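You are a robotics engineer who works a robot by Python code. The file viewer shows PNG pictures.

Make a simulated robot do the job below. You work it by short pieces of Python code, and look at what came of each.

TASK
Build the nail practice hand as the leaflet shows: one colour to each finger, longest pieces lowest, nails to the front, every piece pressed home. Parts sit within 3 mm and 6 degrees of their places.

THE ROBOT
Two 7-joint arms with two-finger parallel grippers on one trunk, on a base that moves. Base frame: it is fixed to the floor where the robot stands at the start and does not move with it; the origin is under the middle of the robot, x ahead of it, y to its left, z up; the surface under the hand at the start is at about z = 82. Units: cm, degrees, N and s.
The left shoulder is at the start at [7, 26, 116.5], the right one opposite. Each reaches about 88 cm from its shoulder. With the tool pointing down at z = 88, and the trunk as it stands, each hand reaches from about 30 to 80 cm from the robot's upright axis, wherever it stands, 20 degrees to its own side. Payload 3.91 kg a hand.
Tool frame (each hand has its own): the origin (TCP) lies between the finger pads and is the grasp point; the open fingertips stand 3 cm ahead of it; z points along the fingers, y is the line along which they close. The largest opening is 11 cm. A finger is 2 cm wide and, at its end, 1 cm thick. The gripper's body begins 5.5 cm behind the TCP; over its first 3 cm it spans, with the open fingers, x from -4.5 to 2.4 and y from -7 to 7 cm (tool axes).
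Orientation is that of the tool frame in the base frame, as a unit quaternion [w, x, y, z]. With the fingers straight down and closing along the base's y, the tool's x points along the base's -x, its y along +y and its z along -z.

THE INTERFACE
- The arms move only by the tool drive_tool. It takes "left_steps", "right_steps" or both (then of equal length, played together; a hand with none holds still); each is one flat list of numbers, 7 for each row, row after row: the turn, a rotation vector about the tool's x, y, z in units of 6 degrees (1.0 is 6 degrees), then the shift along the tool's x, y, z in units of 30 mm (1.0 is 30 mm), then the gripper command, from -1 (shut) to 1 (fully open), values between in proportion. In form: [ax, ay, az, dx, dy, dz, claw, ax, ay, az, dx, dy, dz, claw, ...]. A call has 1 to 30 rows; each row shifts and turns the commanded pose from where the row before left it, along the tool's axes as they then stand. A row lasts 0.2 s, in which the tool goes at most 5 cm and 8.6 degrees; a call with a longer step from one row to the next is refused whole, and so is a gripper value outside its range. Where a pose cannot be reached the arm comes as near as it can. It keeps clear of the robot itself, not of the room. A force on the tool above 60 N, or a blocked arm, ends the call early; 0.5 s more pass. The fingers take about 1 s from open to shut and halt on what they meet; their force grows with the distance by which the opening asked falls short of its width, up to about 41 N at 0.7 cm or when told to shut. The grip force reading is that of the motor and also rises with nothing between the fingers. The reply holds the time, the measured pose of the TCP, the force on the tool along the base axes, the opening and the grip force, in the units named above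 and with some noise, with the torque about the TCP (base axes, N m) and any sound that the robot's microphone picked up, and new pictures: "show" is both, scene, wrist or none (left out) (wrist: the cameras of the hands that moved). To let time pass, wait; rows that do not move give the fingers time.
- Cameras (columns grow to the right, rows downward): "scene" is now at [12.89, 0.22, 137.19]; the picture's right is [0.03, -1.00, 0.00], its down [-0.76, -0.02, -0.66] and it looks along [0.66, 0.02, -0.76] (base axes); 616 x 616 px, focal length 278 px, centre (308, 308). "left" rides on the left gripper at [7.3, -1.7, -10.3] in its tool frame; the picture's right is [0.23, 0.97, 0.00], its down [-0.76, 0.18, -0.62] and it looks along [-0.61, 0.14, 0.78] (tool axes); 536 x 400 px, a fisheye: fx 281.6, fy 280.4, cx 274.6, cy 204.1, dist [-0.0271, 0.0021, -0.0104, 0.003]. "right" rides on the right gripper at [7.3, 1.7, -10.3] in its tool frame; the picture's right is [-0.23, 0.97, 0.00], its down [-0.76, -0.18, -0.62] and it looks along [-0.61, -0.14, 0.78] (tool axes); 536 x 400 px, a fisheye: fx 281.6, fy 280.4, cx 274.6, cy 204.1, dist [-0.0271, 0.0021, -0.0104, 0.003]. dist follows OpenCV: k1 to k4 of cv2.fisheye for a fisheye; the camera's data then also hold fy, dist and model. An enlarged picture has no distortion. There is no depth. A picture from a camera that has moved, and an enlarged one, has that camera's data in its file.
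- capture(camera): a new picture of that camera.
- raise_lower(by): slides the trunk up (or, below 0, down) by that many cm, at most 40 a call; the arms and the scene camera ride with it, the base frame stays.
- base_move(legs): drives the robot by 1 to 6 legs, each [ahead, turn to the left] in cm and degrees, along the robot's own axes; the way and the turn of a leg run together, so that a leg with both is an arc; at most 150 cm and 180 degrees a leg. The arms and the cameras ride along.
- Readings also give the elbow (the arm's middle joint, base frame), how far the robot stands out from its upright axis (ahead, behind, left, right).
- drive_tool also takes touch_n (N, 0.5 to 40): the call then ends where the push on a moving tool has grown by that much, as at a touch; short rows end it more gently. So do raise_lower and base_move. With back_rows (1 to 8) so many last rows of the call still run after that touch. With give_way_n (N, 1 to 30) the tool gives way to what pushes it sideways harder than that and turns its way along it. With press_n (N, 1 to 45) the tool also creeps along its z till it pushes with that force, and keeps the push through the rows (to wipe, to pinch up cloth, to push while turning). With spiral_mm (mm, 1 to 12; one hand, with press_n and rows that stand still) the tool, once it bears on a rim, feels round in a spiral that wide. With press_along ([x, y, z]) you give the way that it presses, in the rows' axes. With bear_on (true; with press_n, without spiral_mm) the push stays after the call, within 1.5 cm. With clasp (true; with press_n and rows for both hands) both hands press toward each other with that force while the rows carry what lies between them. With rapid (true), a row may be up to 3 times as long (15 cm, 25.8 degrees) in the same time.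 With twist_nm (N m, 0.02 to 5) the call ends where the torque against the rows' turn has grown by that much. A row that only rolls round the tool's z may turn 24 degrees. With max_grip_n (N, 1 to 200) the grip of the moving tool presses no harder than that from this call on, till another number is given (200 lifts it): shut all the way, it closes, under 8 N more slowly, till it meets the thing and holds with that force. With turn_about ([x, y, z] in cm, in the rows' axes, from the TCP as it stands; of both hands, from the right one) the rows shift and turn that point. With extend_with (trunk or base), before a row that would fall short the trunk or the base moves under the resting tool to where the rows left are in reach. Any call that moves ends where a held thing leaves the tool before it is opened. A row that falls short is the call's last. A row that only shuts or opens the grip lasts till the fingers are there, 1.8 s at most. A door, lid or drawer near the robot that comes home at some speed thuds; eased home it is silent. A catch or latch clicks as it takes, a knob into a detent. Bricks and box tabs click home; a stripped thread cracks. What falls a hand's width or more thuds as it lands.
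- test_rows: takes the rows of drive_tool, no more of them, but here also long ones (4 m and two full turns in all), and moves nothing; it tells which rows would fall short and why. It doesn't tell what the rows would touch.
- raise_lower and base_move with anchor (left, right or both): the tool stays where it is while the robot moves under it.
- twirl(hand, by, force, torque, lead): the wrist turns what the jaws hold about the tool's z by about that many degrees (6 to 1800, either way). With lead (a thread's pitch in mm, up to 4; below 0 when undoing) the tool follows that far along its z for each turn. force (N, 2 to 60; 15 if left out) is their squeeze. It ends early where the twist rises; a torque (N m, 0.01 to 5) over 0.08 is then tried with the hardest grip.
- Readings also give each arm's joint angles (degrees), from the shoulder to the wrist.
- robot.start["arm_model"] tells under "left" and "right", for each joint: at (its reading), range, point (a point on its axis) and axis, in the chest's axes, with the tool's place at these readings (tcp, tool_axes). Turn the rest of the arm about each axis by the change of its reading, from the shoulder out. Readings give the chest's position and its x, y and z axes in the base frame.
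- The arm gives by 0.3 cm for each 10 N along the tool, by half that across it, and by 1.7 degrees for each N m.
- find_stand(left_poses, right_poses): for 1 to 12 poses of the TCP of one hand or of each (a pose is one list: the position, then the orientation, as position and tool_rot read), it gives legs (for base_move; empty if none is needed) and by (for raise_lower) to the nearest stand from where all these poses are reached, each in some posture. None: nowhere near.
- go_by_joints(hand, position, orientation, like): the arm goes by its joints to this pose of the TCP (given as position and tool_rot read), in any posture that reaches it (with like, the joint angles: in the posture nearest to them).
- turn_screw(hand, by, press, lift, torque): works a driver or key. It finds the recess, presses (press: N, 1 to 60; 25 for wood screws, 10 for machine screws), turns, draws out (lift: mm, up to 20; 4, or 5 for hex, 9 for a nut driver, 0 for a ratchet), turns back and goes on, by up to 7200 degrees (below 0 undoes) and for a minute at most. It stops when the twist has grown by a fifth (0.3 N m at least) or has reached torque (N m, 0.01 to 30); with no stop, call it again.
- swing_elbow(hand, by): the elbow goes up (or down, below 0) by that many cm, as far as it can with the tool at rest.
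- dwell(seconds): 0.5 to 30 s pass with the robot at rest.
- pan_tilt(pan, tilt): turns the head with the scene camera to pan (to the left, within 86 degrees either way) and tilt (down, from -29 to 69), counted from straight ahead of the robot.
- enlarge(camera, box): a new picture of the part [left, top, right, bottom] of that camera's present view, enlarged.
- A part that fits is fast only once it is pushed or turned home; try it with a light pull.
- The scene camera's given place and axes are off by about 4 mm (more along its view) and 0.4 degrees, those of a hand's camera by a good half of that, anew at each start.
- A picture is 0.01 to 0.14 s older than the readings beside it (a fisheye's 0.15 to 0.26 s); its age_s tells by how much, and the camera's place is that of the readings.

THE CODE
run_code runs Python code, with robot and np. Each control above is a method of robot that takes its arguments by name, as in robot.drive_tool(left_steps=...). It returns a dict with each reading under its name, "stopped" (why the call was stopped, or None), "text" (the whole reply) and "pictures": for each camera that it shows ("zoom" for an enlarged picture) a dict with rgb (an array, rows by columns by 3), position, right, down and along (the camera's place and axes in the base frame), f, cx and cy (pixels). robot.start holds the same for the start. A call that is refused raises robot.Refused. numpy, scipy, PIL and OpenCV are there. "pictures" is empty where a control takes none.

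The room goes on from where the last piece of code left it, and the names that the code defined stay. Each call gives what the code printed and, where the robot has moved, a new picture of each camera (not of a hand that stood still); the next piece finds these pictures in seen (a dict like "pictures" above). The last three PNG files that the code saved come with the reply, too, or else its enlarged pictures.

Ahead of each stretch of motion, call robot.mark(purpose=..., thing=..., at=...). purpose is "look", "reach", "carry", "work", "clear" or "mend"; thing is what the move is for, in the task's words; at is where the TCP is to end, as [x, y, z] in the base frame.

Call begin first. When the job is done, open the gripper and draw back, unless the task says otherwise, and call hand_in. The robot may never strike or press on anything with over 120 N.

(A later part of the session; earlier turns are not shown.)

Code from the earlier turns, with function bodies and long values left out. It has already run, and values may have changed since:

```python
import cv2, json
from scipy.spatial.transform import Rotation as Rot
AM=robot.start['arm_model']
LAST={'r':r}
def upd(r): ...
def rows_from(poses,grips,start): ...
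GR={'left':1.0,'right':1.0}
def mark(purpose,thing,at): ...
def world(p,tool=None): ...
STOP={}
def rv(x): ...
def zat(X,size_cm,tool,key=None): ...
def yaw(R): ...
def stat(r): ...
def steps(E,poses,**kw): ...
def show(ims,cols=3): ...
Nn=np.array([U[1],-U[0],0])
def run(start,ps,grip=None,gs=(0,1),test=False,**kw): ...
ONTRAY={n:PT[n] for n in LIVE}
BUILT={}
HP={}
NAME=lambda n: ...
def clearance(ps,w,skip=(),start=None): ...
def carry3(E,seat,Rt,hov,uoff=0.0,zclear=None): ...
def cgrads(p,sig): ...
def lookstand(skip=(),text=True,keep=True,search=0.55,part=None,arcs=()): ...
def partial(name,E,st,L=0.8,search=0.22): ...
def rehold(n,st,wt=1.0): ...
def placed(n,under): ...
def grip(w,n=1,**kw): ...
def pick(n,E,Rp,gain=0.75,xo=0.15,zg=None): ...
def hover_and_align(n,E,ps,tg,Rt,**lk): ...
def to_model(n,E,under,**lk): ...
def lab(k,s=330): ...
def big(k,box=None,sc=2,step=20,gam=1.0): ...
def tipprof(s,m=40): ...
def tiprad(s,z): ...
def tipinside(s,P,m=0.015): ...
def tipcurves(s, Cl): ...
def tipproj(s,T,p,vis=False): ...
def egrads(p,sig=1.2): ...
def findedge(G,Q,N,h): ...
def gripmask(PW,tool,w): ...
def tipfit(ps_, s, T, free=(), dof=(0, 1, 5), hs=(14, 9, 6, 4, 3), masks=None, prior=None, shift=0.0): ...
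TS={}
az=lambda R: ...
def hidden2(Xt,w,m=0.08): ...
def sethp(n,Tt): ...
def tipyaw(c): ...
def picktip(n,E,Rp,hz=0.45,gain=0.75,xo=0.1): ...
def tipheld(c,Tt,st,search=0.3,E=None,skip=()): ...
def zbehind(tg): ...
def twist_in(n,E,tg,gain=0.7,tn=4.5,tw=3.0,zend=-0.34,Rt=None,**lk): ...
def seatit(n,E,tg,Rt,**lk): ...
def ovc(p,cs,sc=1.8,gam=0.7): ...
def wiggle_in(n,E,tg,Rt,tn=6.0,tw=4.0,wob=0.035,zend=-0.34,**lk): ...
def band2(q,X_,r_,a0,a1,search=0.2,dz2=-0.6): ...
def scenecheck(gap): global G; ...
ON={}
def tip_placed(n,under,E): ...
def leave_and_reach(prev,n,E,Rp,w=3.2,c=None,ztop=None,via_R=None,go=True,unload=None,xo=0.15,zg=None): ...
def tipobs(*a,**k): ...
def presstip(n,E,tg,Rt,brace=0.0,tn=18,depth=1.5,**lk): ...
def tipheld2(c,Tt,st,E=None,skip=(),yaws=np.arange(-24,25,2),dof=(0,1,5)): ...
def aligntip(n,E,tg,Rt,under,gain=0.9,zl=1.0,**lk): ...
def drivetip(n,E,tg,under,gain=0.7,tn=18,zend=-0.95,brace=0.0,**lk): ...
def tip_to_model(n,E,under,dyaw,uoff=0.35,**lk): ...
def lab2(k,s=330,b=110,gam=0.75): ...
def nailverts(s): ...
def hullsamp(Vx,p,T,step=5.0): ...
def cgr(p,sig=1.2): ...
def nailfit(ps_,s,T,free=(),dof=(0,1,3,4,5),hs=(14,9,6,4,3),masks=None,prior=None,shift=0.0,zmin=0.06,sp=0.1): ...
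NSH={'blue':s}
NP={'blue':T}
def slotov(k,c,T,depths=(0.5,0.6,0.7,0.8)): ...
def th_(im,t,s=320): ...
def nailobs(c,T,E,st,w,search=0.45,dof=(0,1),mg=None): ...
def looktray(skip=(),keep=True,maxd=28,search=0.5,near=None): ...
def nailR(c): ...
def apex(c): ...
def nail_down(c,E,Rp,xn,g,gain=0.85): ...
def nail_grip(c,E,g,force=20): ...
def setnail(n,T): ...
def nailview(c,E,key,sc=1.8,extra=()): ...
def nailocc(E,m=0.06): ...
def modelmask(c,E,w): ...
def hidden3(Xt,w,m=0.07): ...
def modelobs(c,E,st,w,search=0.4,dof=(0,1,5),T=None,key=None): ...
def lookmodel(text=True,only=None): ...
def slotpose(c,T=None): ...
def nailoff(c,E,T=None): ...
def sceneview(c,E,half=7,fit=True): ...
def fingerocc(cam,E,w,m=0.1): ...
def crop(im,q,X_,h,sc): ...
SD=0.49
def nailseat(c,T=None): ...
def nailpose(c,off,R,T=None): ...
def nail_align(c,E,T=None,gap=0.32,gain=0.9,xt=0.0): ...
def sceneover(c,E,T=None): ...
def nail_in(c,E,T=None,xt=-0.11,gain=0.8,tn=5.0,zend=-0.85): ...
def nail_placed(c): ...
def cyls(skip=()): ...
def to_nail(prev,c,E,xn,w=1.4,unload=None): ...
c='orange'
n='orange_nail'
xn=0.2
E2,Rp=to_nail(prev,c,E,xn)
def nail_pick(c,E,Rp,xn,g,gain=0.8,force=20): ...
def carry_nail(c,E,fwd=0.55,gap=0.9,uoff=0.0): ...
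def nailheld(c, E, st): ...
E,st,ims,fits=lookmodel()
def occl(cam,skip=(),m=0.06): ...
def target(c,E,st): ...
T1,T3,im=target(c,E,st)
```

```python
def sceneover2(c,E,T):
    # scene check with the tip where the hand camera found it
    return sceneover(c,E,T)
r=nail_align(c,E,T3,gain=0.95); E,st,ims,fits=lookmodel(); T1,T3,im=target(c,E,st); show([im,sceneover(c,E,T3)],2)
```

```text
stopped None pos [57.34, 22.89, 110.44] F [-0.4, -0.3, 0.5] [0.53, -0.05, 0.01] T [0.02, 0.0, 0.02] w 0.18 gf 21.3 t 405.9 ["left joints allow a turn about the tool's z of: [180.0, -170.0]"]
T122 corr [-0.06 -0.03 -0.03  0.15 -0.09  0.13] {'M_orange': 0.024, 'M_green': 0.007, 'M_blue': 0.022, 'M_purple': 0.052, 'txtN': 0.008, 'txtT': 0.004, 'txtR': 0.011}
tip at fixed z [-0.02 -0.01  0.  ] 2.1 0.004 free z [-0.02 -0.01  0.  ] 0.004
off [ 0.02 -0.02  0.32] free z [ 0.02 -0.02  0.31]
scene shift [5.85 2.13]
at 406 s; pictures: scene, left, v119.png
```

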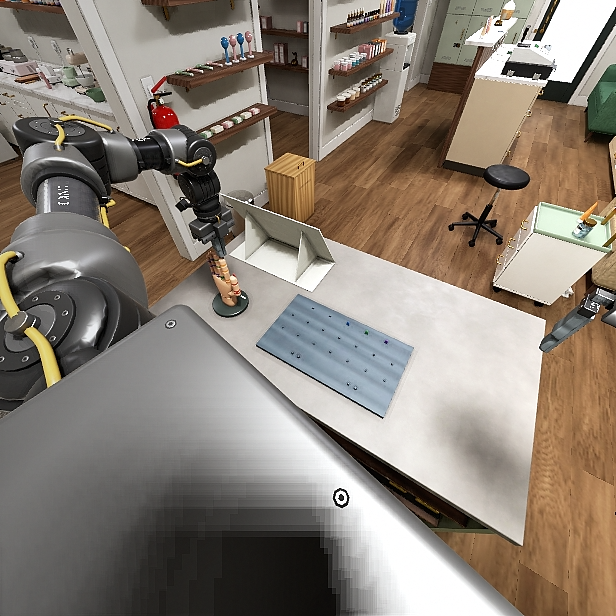

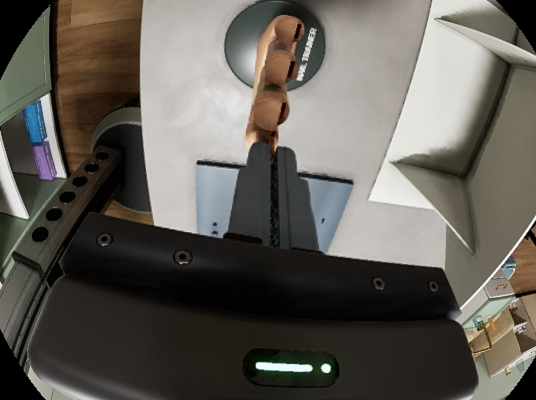

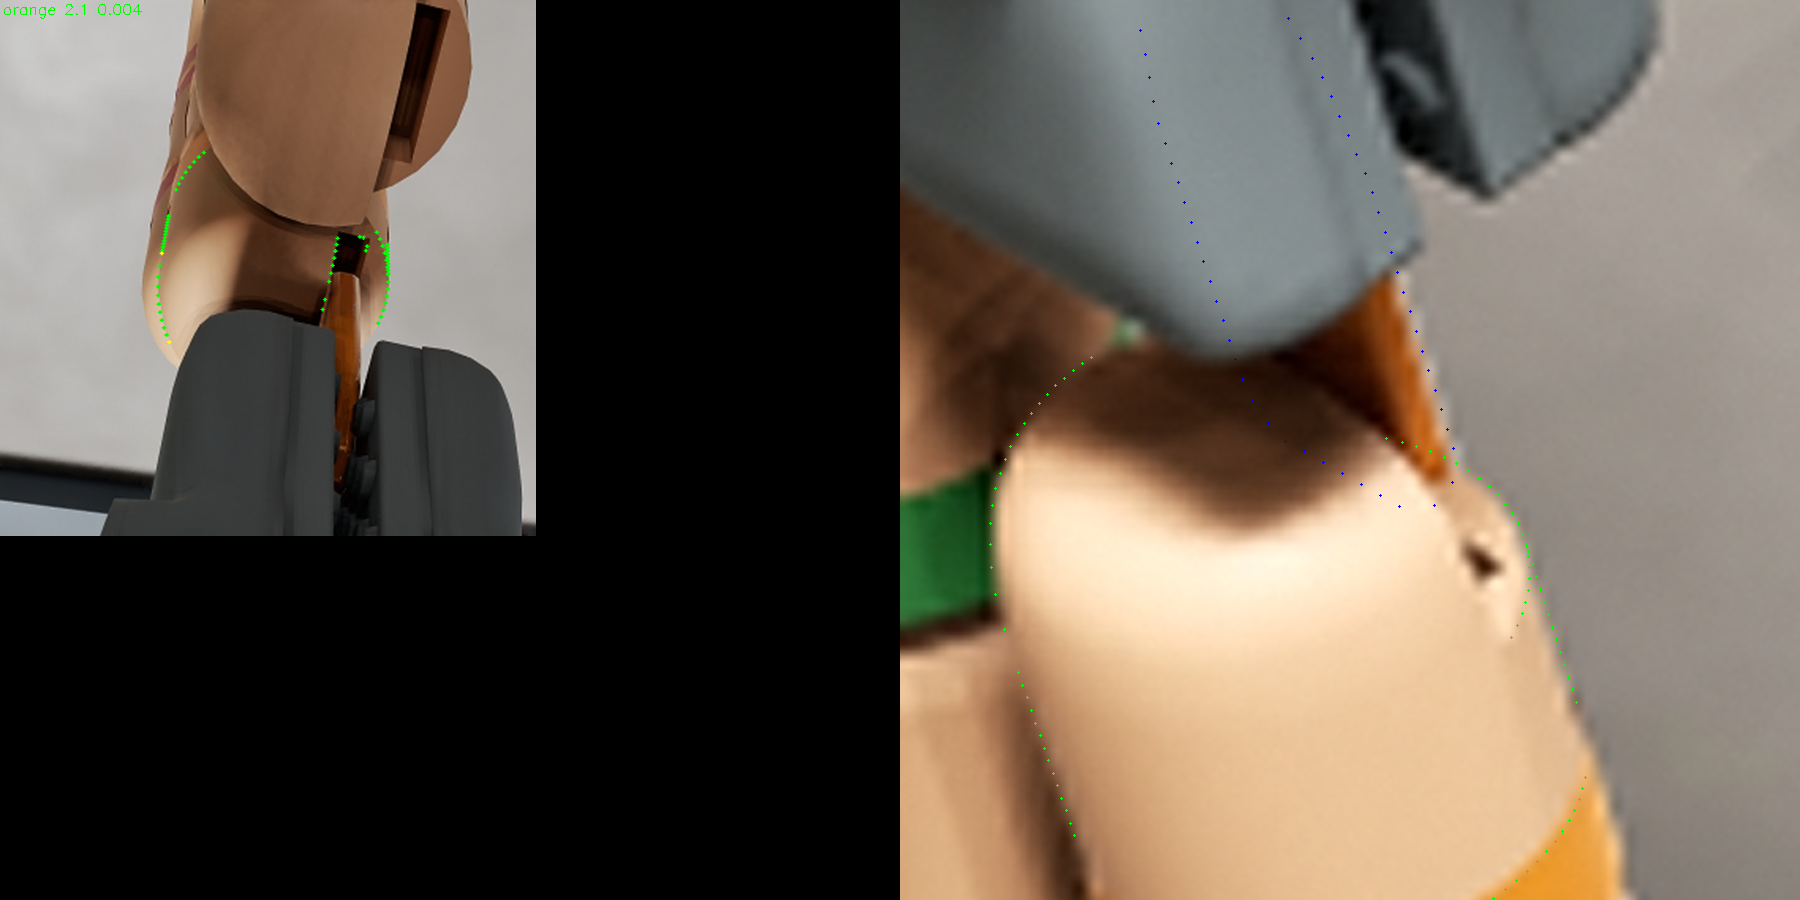

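```python
T=(T3[0],ON[c][1]); r=nail_in(c,E,T,xt=-0.08,zend=-0.95); E,st,ims,fits=lookmodel(); print('off',nailoff(c,E)); show([nailview(c,E,st+'_h',1.5),sceneover(c,E)],2)
```

```text
stopped stopped in row 14 (left hand): the force on the tool changed by as much as was asked; the commanded pose now lies on the row's line, as far along as the tool got pos [57.24, 22.87, 109.62] F [0.5, 0.0, 0.0] None T [-0.02, -0.02, -0.02] w 0.18 gf 21.1 t 409.2 ["left joints allow a turn about the tool's z of: [180.0, -170.0]", 'heard: snap', "stopped in row 14 (left hand): the force on the tool changed by as much as was asked; the commanded pose now lies on the row's line, as far along as the tool got"]
T123 corr [ 0.02  0.09 -0.05  0.06  0.12  0.09] {'M_orange': 0.026, 'M_green': 0.022, 'M_blue': 0.012, 'M_purple': 0.046, 'txtN': 0.019, 'txtT': 0.002, 'txtR': 0.012}
off [-0.    0.02 -0.52]
scene shift [3.62 3.02]
at 409 s; pictures: scene, left, v120.png
```

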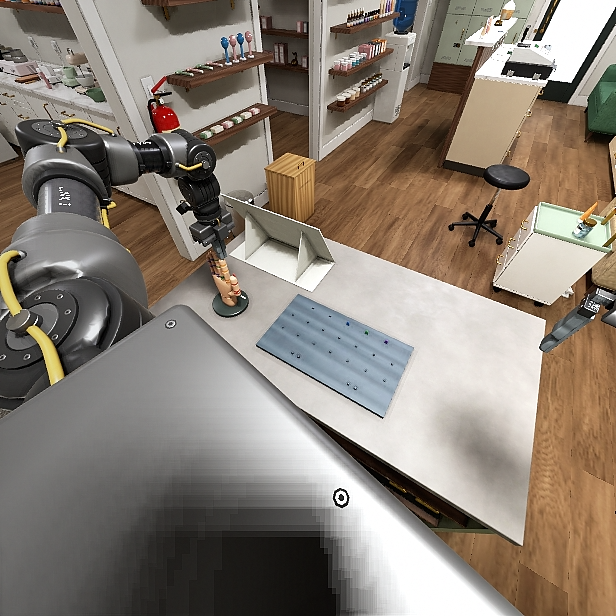

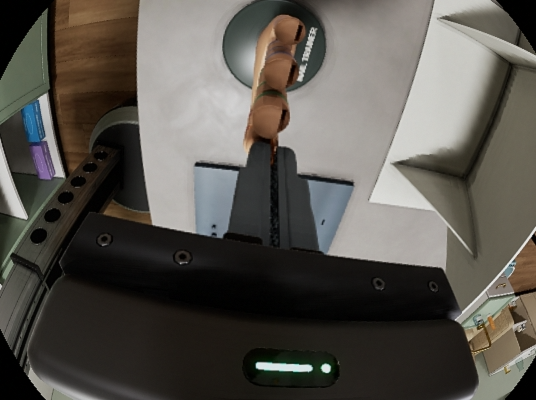

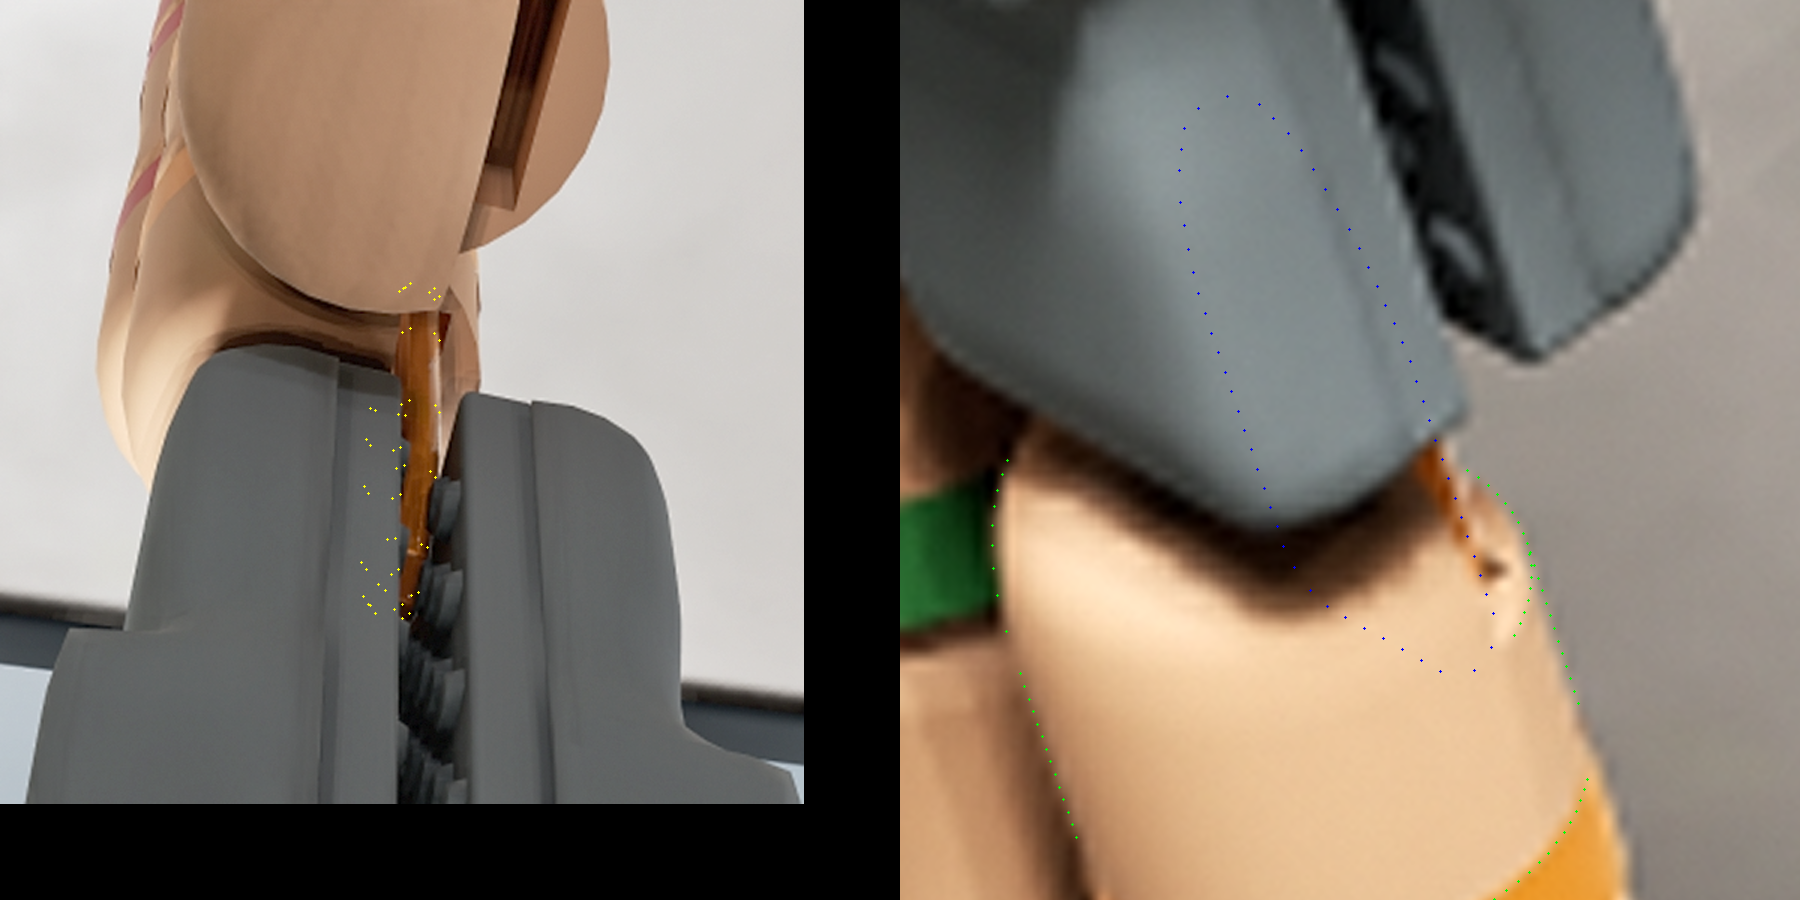

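```python
nail_placed(c); prev=n; c='green'; n='green_nail'; xn=0.25
E2,Rp=to_nail(prev,c,E,xn)
```

```text
clear (0.4, 'green_tip', 0) (0.67, 'green_nail', 16)
21 every row is in reach
grip None w 1.36 gf 0.1 F [-0.6, -0.6, 0.3] []
n 21 t 414.3 err [-0.15  0.04 -0.13] [ 0.    0.   -0.31] F [-0.7, -0.3, 0.6] w 1.36 q [69.3, 10.4, -115.7, 36.6, -55.6, 9.5, 43.4] cz 142.36 ["left joints allow a turn about the tool's z of: [240.0, -360.0]"]
T124 corr [ 0.02 -0.03 -0.06 -0.01 -0.01  0.07] n 8 {'N_blue': 0.036, 'N_green': 0.03, 'pin2': 0.007, 'pin4': 0.008, 'pin5': 0.004, 'pin6': 0.012, 'pin7': 0.018, 'pin9': 0.019}
top in tool [0.23 0.12 3.51] [-0.01 -0.01 -0.24]
at 414 s; pictures: scene, left, v121.png
```

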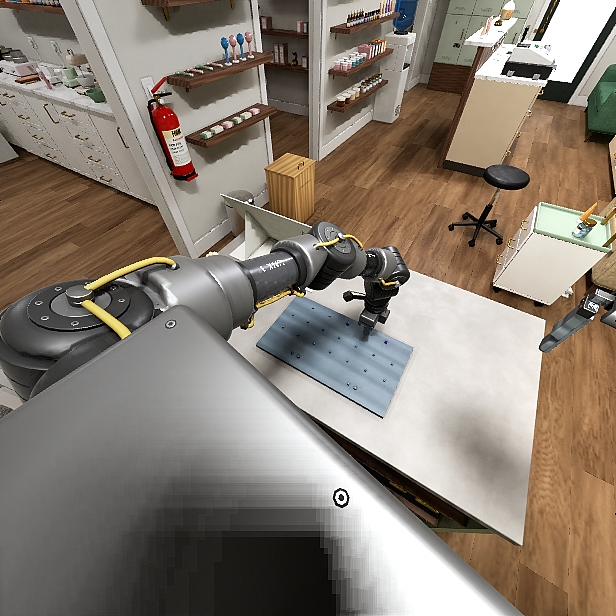

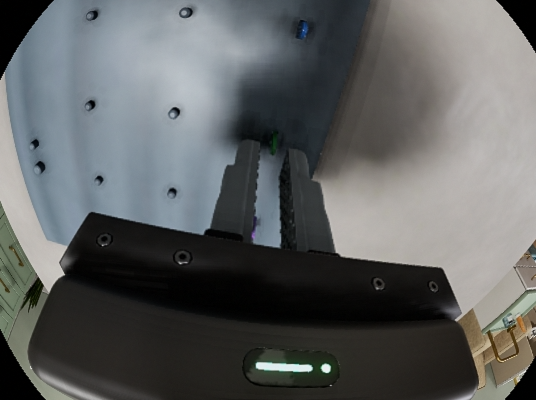

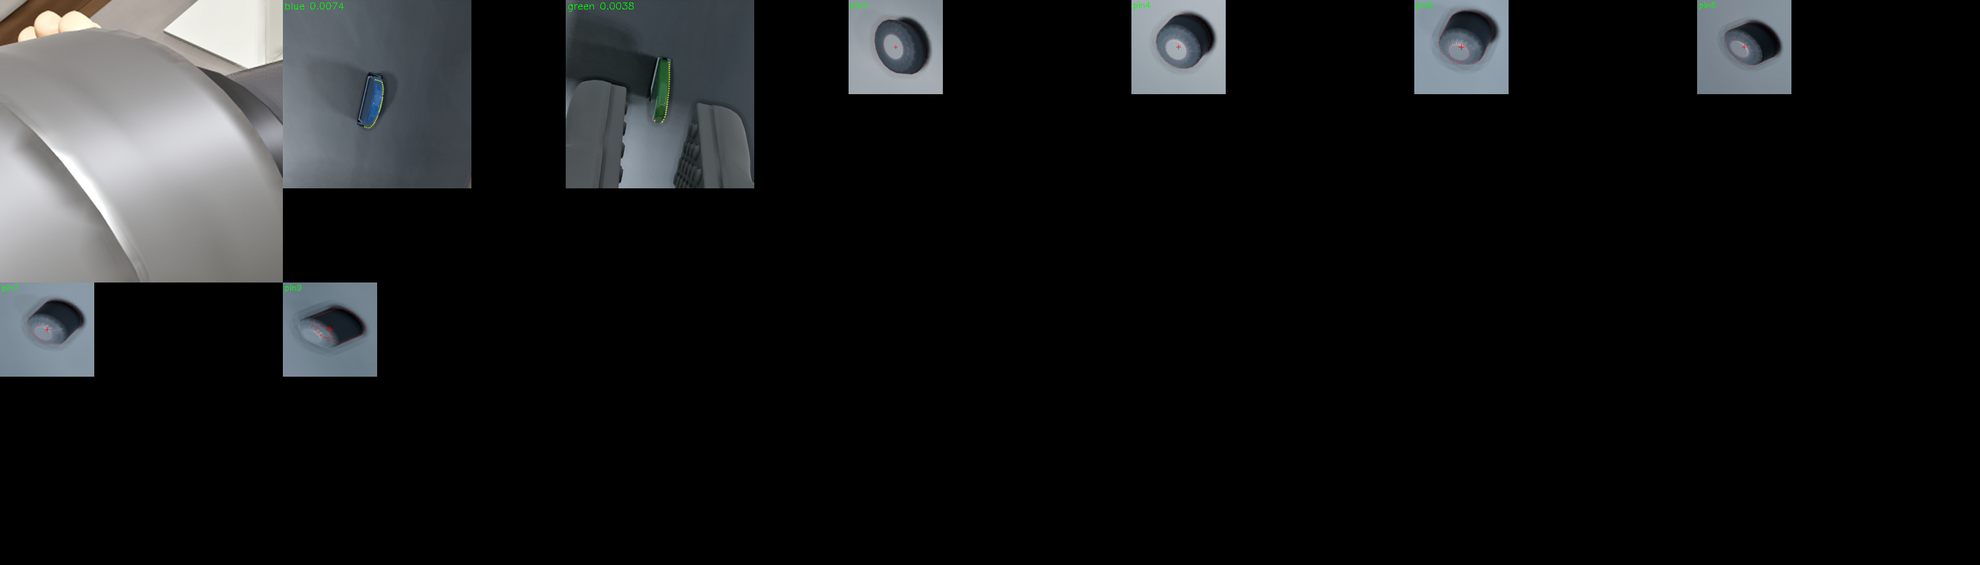

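```python
print(AM['left']['range'])
assert run(E2,[(apex(c)-Rp@[xn,0,3.016-0.8],Rp)],test=True)
E,st=nail_pick(c,E2,Rp,xn,0.66)
```

```text
[[-66.0, 170.0], [-23.0, 147.0], [-147.0, 147.0], [2.0, 144.0], [-84.0, 84.0], [-115.0, 115.0], [-172.0, 172.0]]
1 every row is in reach
stopped None pos [76.06, -20.59, 87.64] F [-0.1, 0.6, 0.7] [0.05, 0.2, 0.28] T [0.01, -0.01, 0.02] w 0.19 gf 21.6 t 416.9 ["left joints allow a turn about the tool's z of: [240.0, -360.0]"]
T125 corr [ 0.03  0.09 -0.02  0.01 -0.13  0.1 ] n 6 {'N_blue': 0.031, 'pin4': 0.009, 'pin5': 0.011, 'pin6': 0.009, 'pin7': 0.006, 'pin9': 0.025}
top in tool [ 0.27 -0.04  2.42] grip length 0.6
in-plane tilt 0.2934726507587044
at 417 s; pictures: scene, left, v122.png
```

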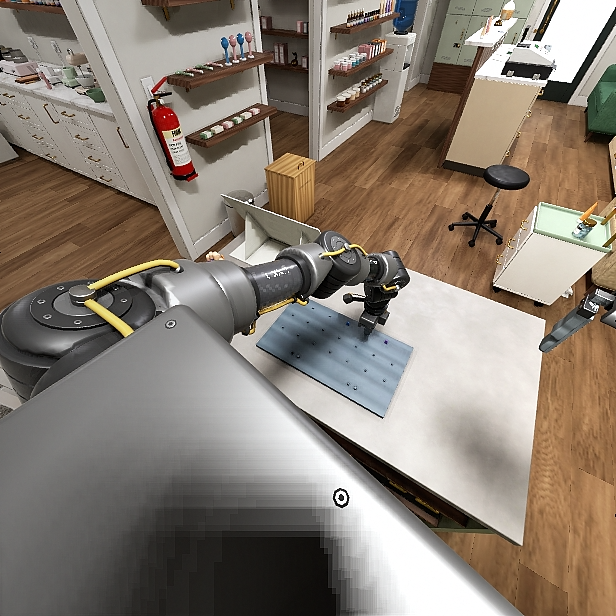

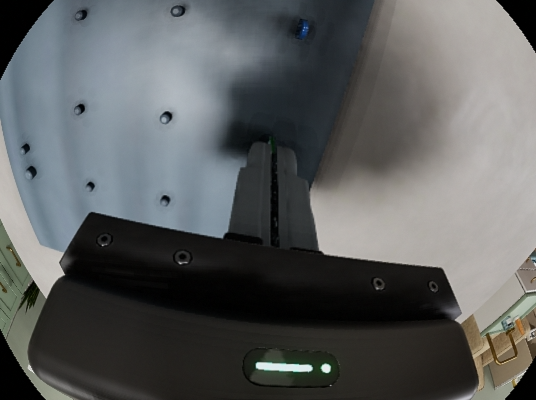

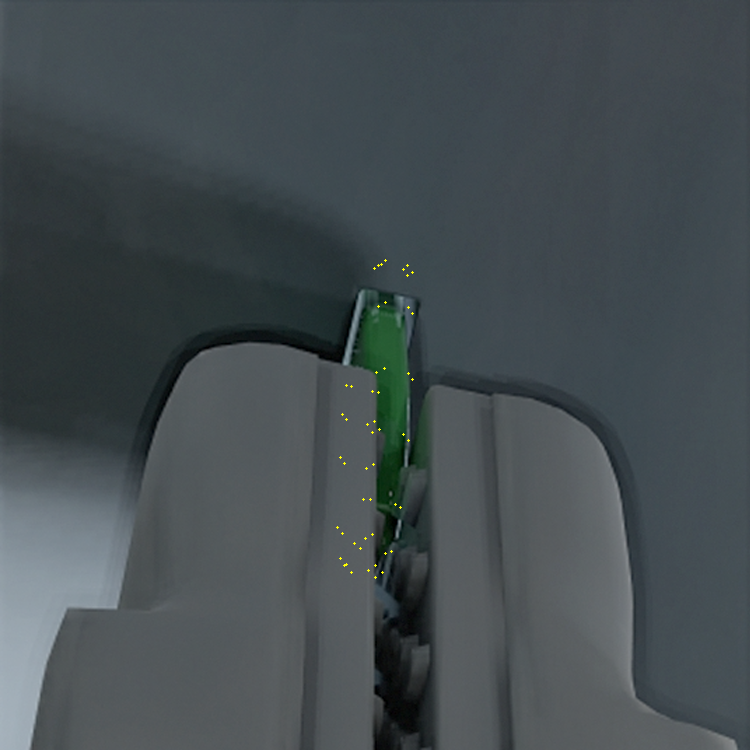

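```python
def nail_hover(c,E,**kw):
    r=carry_nail(c,E,**kw)
    if r is None or r['stopped']: return None,None
    E,st,ims,fits=lookmodel(); Th,im=nailheld(c,E,st); T1,T3,im2=target(c,E,st); show([im,im2,cv2.resize(sceneover(c,E,T3),(700,700),interpolation=cv2.INTER_AREA)],3); return E,(T1,T3,Th)
E2,TT=nail_hover(c,E)
```

```text
clear (1.27, 'orange_nail', 24)
25 every row is in reach
n 25 t 422.0 err [-0.11  0.01  0.08] [ 0.05 -0.07  0.01] F [0.6, 0.1, -0.6] w 0.19 q [105.6, 75.7, -121.3, 69.4, -76.1, 9.4, -0.3] cz 142.38 ["left joints allow a turn about the tool's z of: [170.0, -170.0]"]
T126 corr [-0.01  0.03 -0.02  0.02 -0.03  0.05] {'M_green': 0.023, 'M_blue': 0.002, 'M_purple': 0.038, 'txtN': 0.007, 'txtT': 0.002, 'txtR': 0.009}
held nail shift (x,u) [-0.03 -0.02] [0.0081]
tip at fixed z [-0.02 -0.    0.  ] 3.2 0.0047 free z [-0.02 -0.    0.01] 0.0044
off [0.47 0.05 0.96] free z [0.47 0.05 0.95]
scene shift [7.27 3.  ]
at 422 s; pictures: scene, left, v123.png
```

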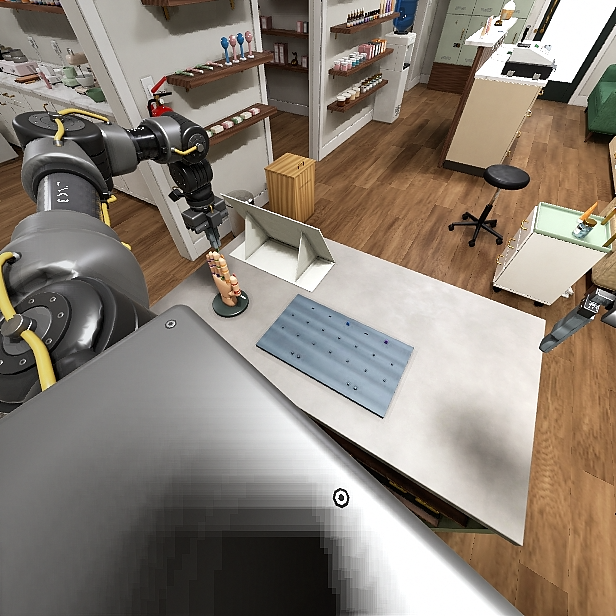

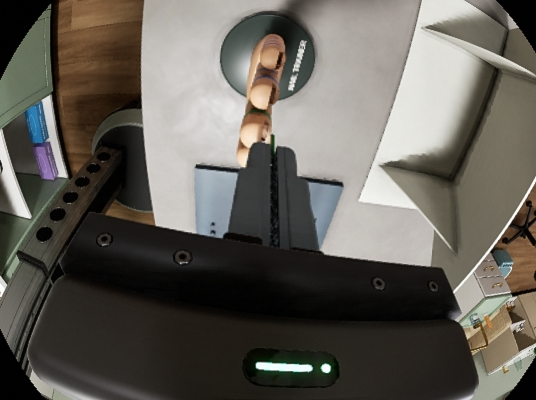

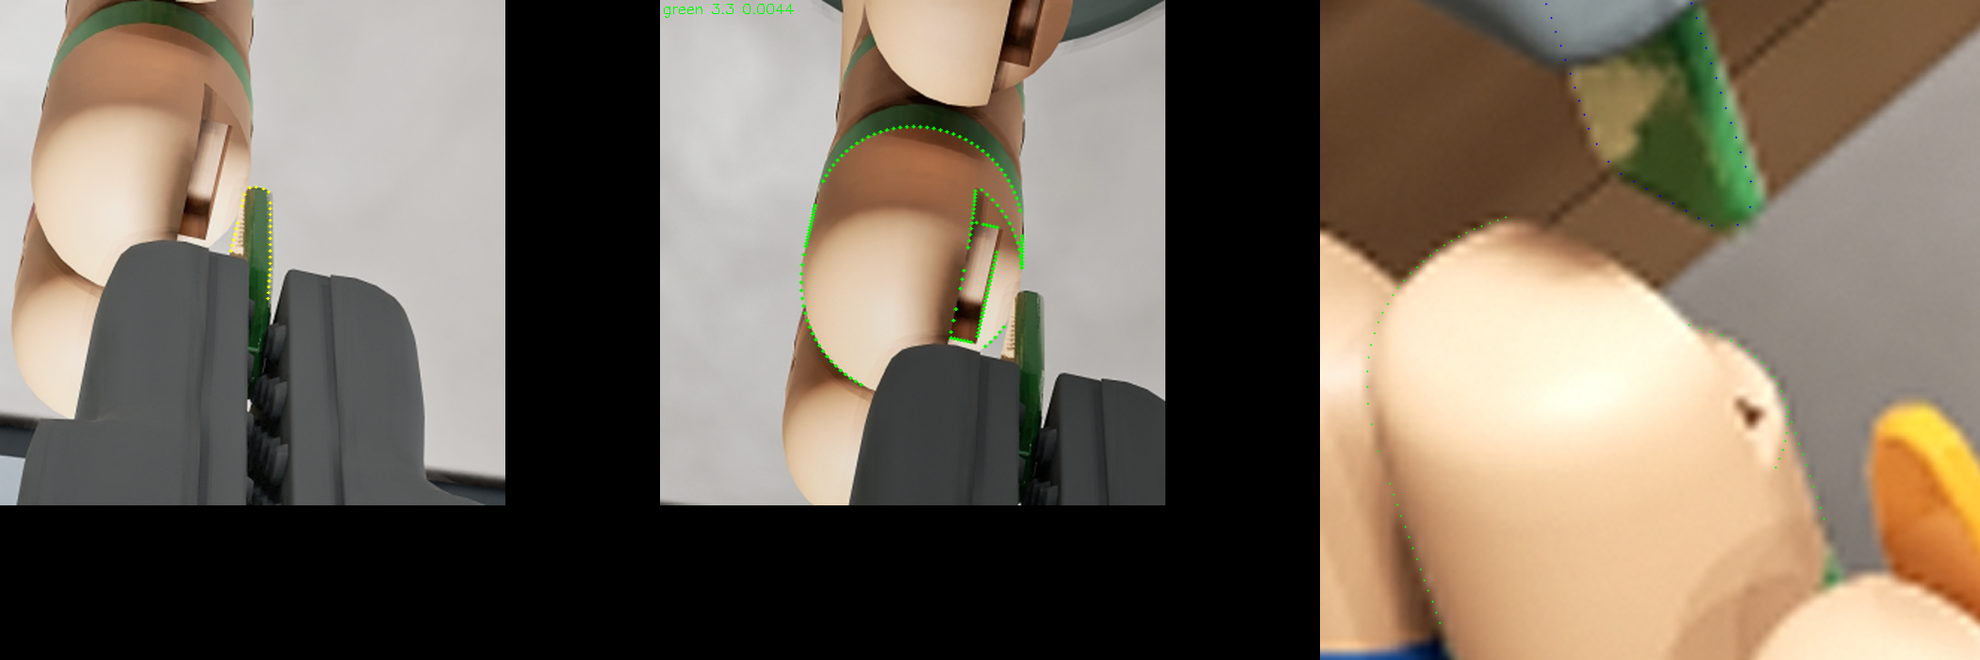

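```python
def nail_finish(c,E,T):
    r=nail_align(c,E,(T[0],ON[c][1]),gain=0.95); E,st,ims,fits=lookmodel(); T1,T3,im=target(c,E,st); T=((T1[0]+T3[0])/2 if abs(T3[0][2]-T1[0][2])<0.15 else T1[0],ON[c][1]); off=nailoff(c,E,T)
    if abs(off[1])>0.2 or off[2]<0.12: show([im,sceneover(c,E,T)],2); return E,False
    r=nail_in(c,E,T,xt=-0.08,zend=-0.95); E,st,ims,fits=lookmodel(); print('off',nailoff(c,E,(np.r_[ON[c][0][:2],T[0][2]],T[1]))); show([im,nailview(c,E,st+'_h',1.0),cv2.resize(sceneover(c,E),(700,700),interpolation=cv2.INTER_AREA)],3)
    return E,('snap' in r['text'] and 'pop' not in r['text'])
E,ok=nail_finish(c,E2,TT[1]); print(ok)
```

```text
stopped None pos [57.24, 25.17, 111.84] F [0.7, 0.1, -0.4] [-0.29, 0.08, -0.27] T [-0.02, 0.03, -0.03] w 0.19 gf 21.7 t 423.3 ["left joints allow a turn about the tool's z of: [170.0, -170.0]"]
T127 corr [ 0.   -0.    0.01  0.04 -0.08  0.05] {'M_green': 0.025, 'M_blue': 0.004, 'M_purple': 0.044, 'txtN': 0.007, 'txtT': 0.003, 'txtR': 0.01}
tip at fixed z [-0.03 -0.    0.  ] 3.0 0.0031 free z [-0.02 -0.01 -0.03] 0.0032
off [0.09 0.04 0.48] free z [0.09 0.05 0.5 ]
stopped stopped in row 9 (left hand): the force on the tool changed by as much as was asked; the commanded pose now lies on the row's line, as far along as the tool got pos [57.21, 24.98, 111.31] F [0.6, -0.2, 1.0] None T [-0.01, 0.0, 0.01] w 0.19 gf 21.2 t 425.6 ["left joints allow a turn about the tool's z of: [170.0, -170.0]", "stopped in row 9 (left hand): the force on the tool changed by as much as was asked; the commanded pose now lies on the row's line, as far along as the tool got"]
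T128 corr [-0.01 -0.01  0.    0.01 -0.1   0.04] {'M_green': 0.013, 'M_blue': 0.002, 'M_purple': 0.037, 'txtN': 0.005, 'txtT': 0.002, 'txtR': 0.009}
off [-0.02 -0.19 -0.04]
scene shift [7.56 3.44]
False
at 426 s; pictures: scene, left, v124.png
```

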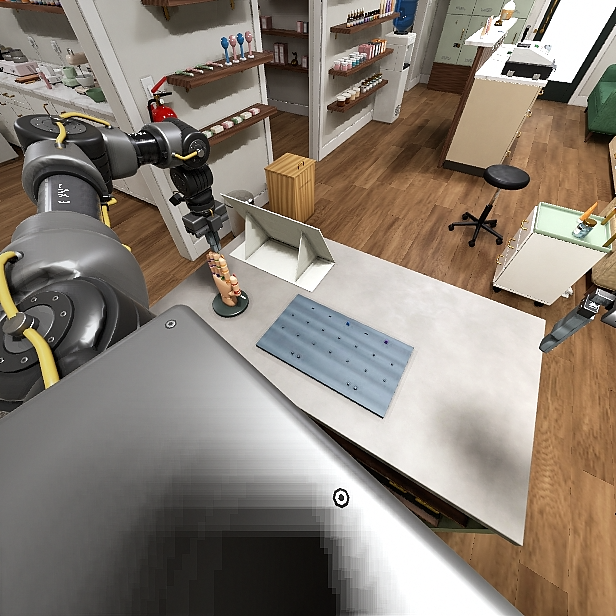

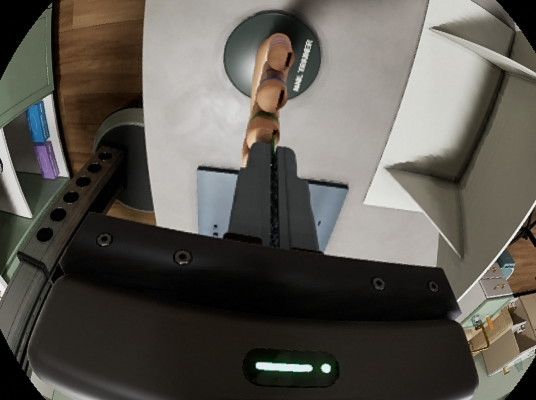

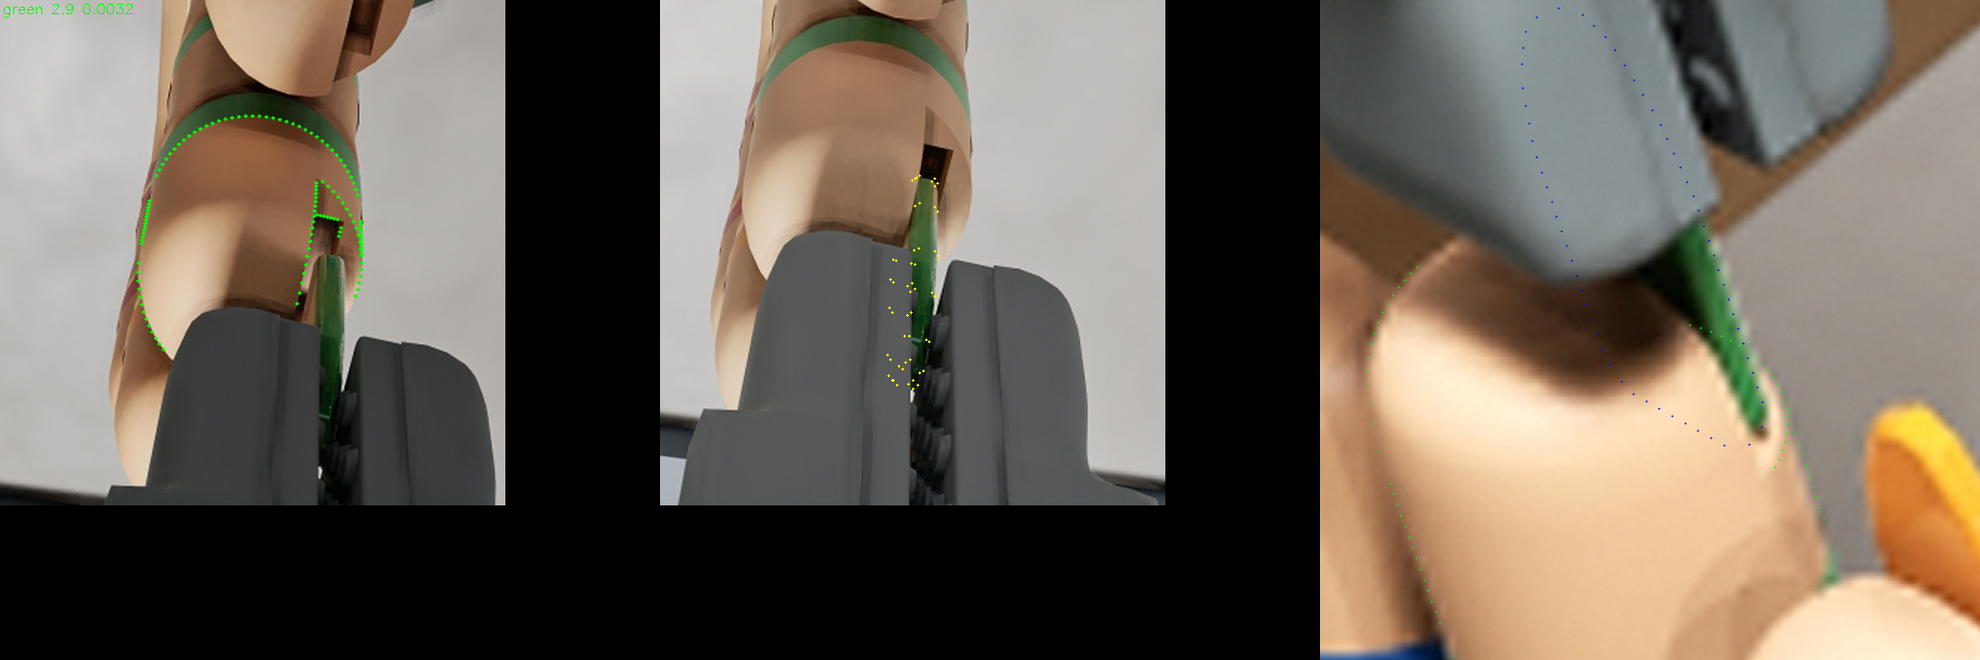

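```python
mark('mend','green nail lined up afresh',nailseat(c)[0]+[0,0,0.7]); off=nailoff(c,E); Rt=nailseat(c)[1]
r=steps(E,[nailpose(c,o,Rt) for o in([off[0],off[1]+0.02,0.1],[-0.02,-0.08,0.19],[-0.02,-0.03,0.2],[-0.02,-0.03,0.2],[-0.02,-0.03,0.2],[-0.02,-0.03,0.2])])
E,st,ims,fits=lookmodel(); Th,im0=nailheld(c,E,st); T1,T3,im=target(c,E,st); show([im0,im,cv2.resize(sceneover(c,E,T3),(700,700),interpolation=cv2.INTER_AREA)],3)
```

```text
stopped None pos [57.17, 25.26, 111.48] F [0.4, -0.2, 0.5] [0.35, 0.4, 0.25] T [0.01, 0.02, -0.03] w 0.19 gf 21.7 t 426.8 ["left joints allow a turn about the tool's z of: [170.0, -170.0]"]
T129 corr [-0.04 -0.07  0.05  0.1  -0.05  0.11] {'M_green': 0.026, 'M_blue': 0.008, 'M_purple': 0.045, 'txtN': 0.003, 'txtT': 0.002, 'txtR': 0.004}
held nail shift (x,u) [-0.   -0.01] [0.0067]
tip at fixed z [-0.03  0.01  0.  ] 3.1 0.0036 free z [-0.02 -0.02 -0.07] 0.0031
off [-0.02  0.05  0.16] free z [-0.02  0.08  0.23]
scene shift [ 5.5  -0.39]
at 427 s; pictures: scene, v125.png
```

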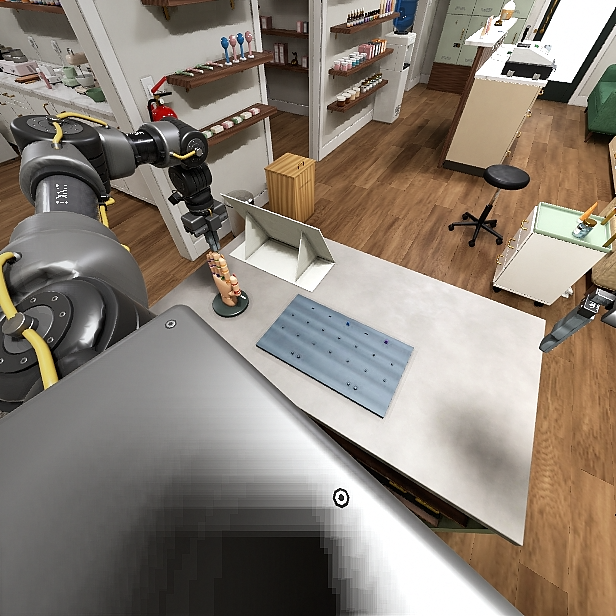

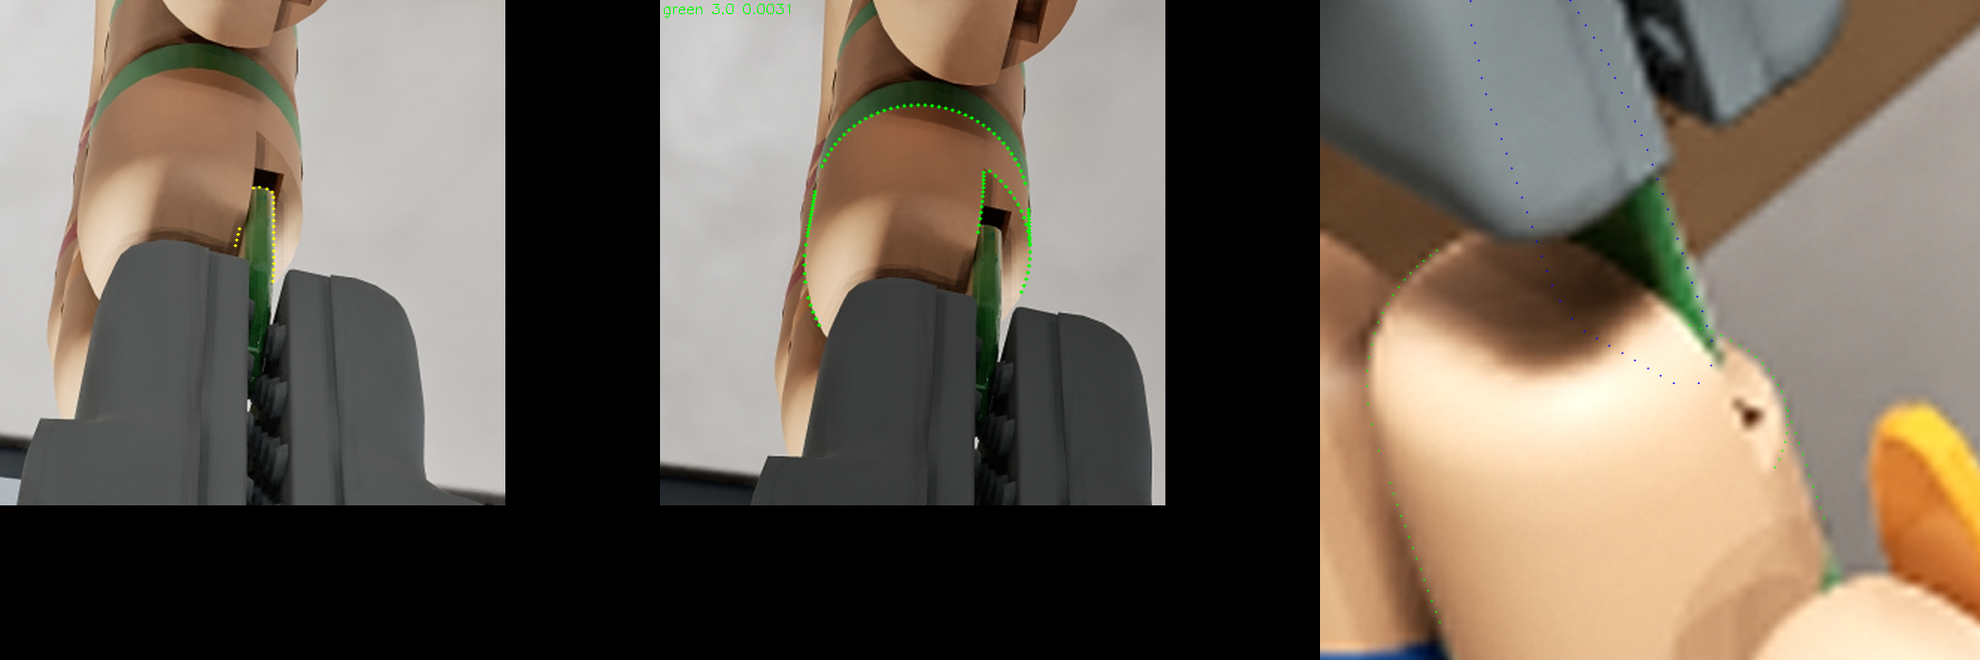

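```python
T=((T1[0]+T3[0])/2,ON[c][1]); r=nail_in(c,E,T,xt=-0.07,gain=0.9,zend=-0.95); E,st,ims,fits=lookmodel(); print('off',nailoff(c,E)); show([nailview(c,E,st+'_h',1.0),cv2.resize(sceneover(c,E),(700,700),interpolation=cv2.INTER_AREA)],2)
```

```text
stopped stopped in row 10 (left hand): the force on the tool changed by as much as was asked; the commanded pose now lies on the row's line, as far along as the tool got pos [57.11, 25.1, 110.9] F [-1.4, 0.3, -0.2] None T [0.04, 0.04, -0.01] w 0.19 gf 21.3 t 429.3 ["left joints allow a turn about the tool's z of: [170.0, -170.0]", 'heard: snap', "stopped in row 10 (left hand): the force on the tool changed by as much as was asked; the commanded pose now lies on the row's line, as far along as the tool got"]
T130 corr [ 0.04  0.06 -0.02 -0.13 -0.13  0.04] {'M_green': 0.032, 'M_blue': 0.006, 'M_purple': 0.052, 'txtN': 0.007, 'txtT': 0.003, 'txtR': 0.007}
off [-0.02  0.02 -0.49]
scene shift [8.6  5.21]
at 429 s; pictures: scene, left, v126.png
```

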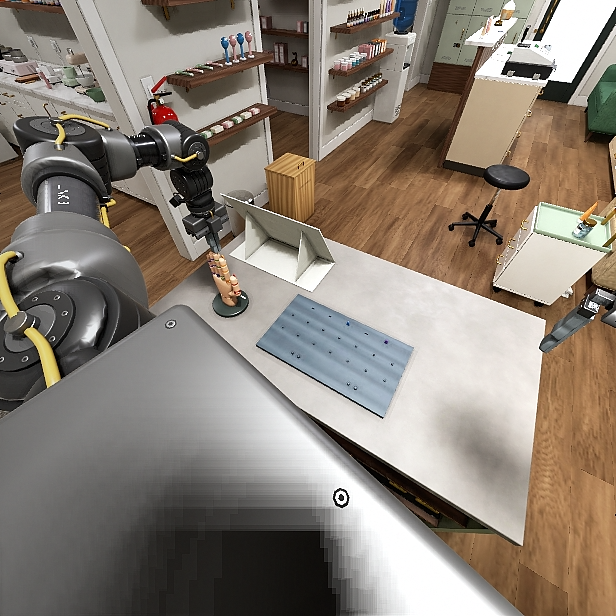

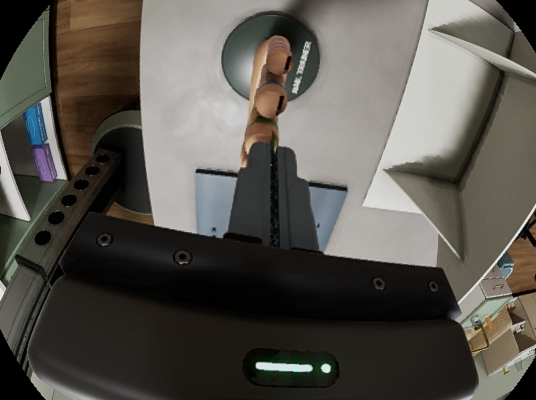

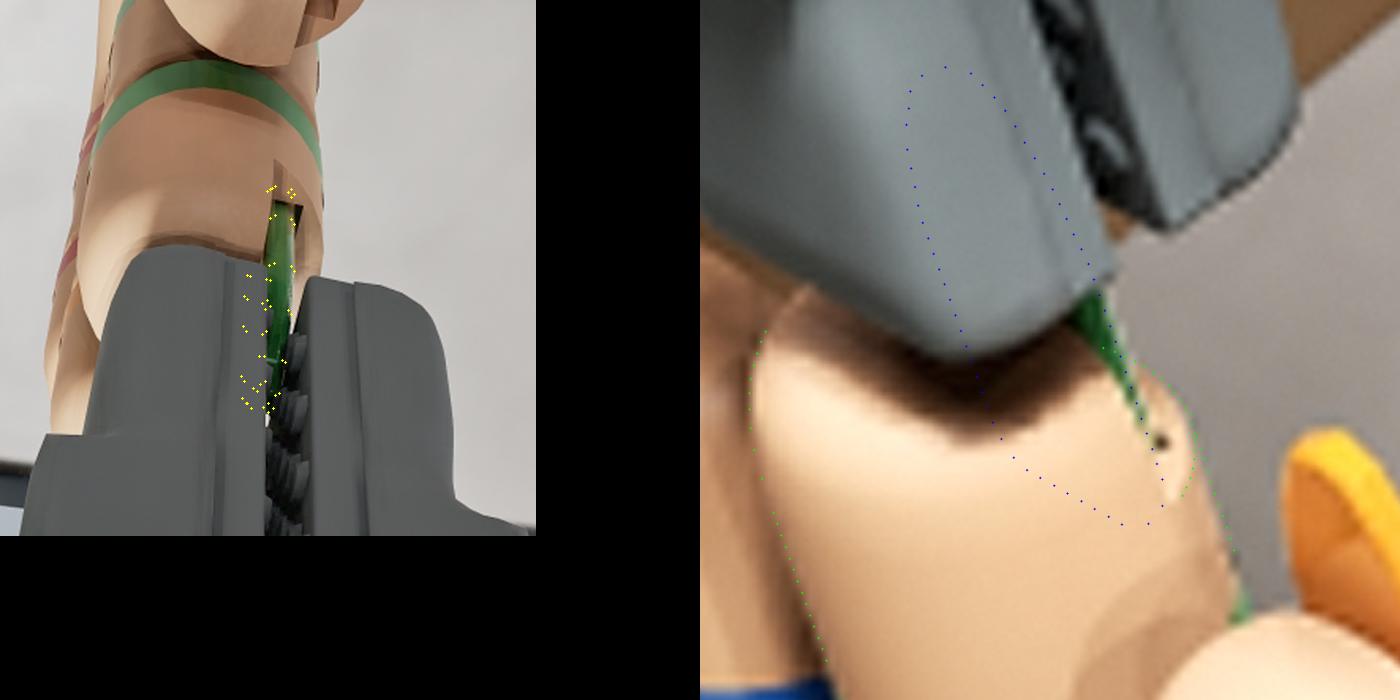

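```python
nail_placed(c); prev=n; c='blue'; n='blue_nail'; xn=-0.12
E2,Rp=to_nail(prev,c,E,xn)
```

```text
clear (0.65, 'green_tip', 0) (0.67, 'blue_nail', 17)
20 every row is in reach
grip None w 1.36 gf 0.0 F [-0.3, 0.7, -1.1] []
n 20 t 434.5 err [ 0.01  0.14 -0.03] [-0.02  0.32  0.41] F [-0.5, 0.0, -0.2] w 1.36 q [70.5, 20.4, -115.4, 44.5, -54.2, 8.4, 39.8] cz 142.07 ["left joints allow a turn about the tool's z of: [230.0, -360.0]"]
T131 corr [-0.08 -0.03 -0.03  0.    0.01  0.01] n 6 {'N_blue': 0.007, 'pin1': 0.003, 'pin2': 0.012, 'pin3': 0.004, 'pin4': 0.003, 'pin6': 0.003}
top in tool [-0.24  0.08  3.64] [-0.01  0.33  0.42]
at 434 s; pictures: scene, left, v127.png
```

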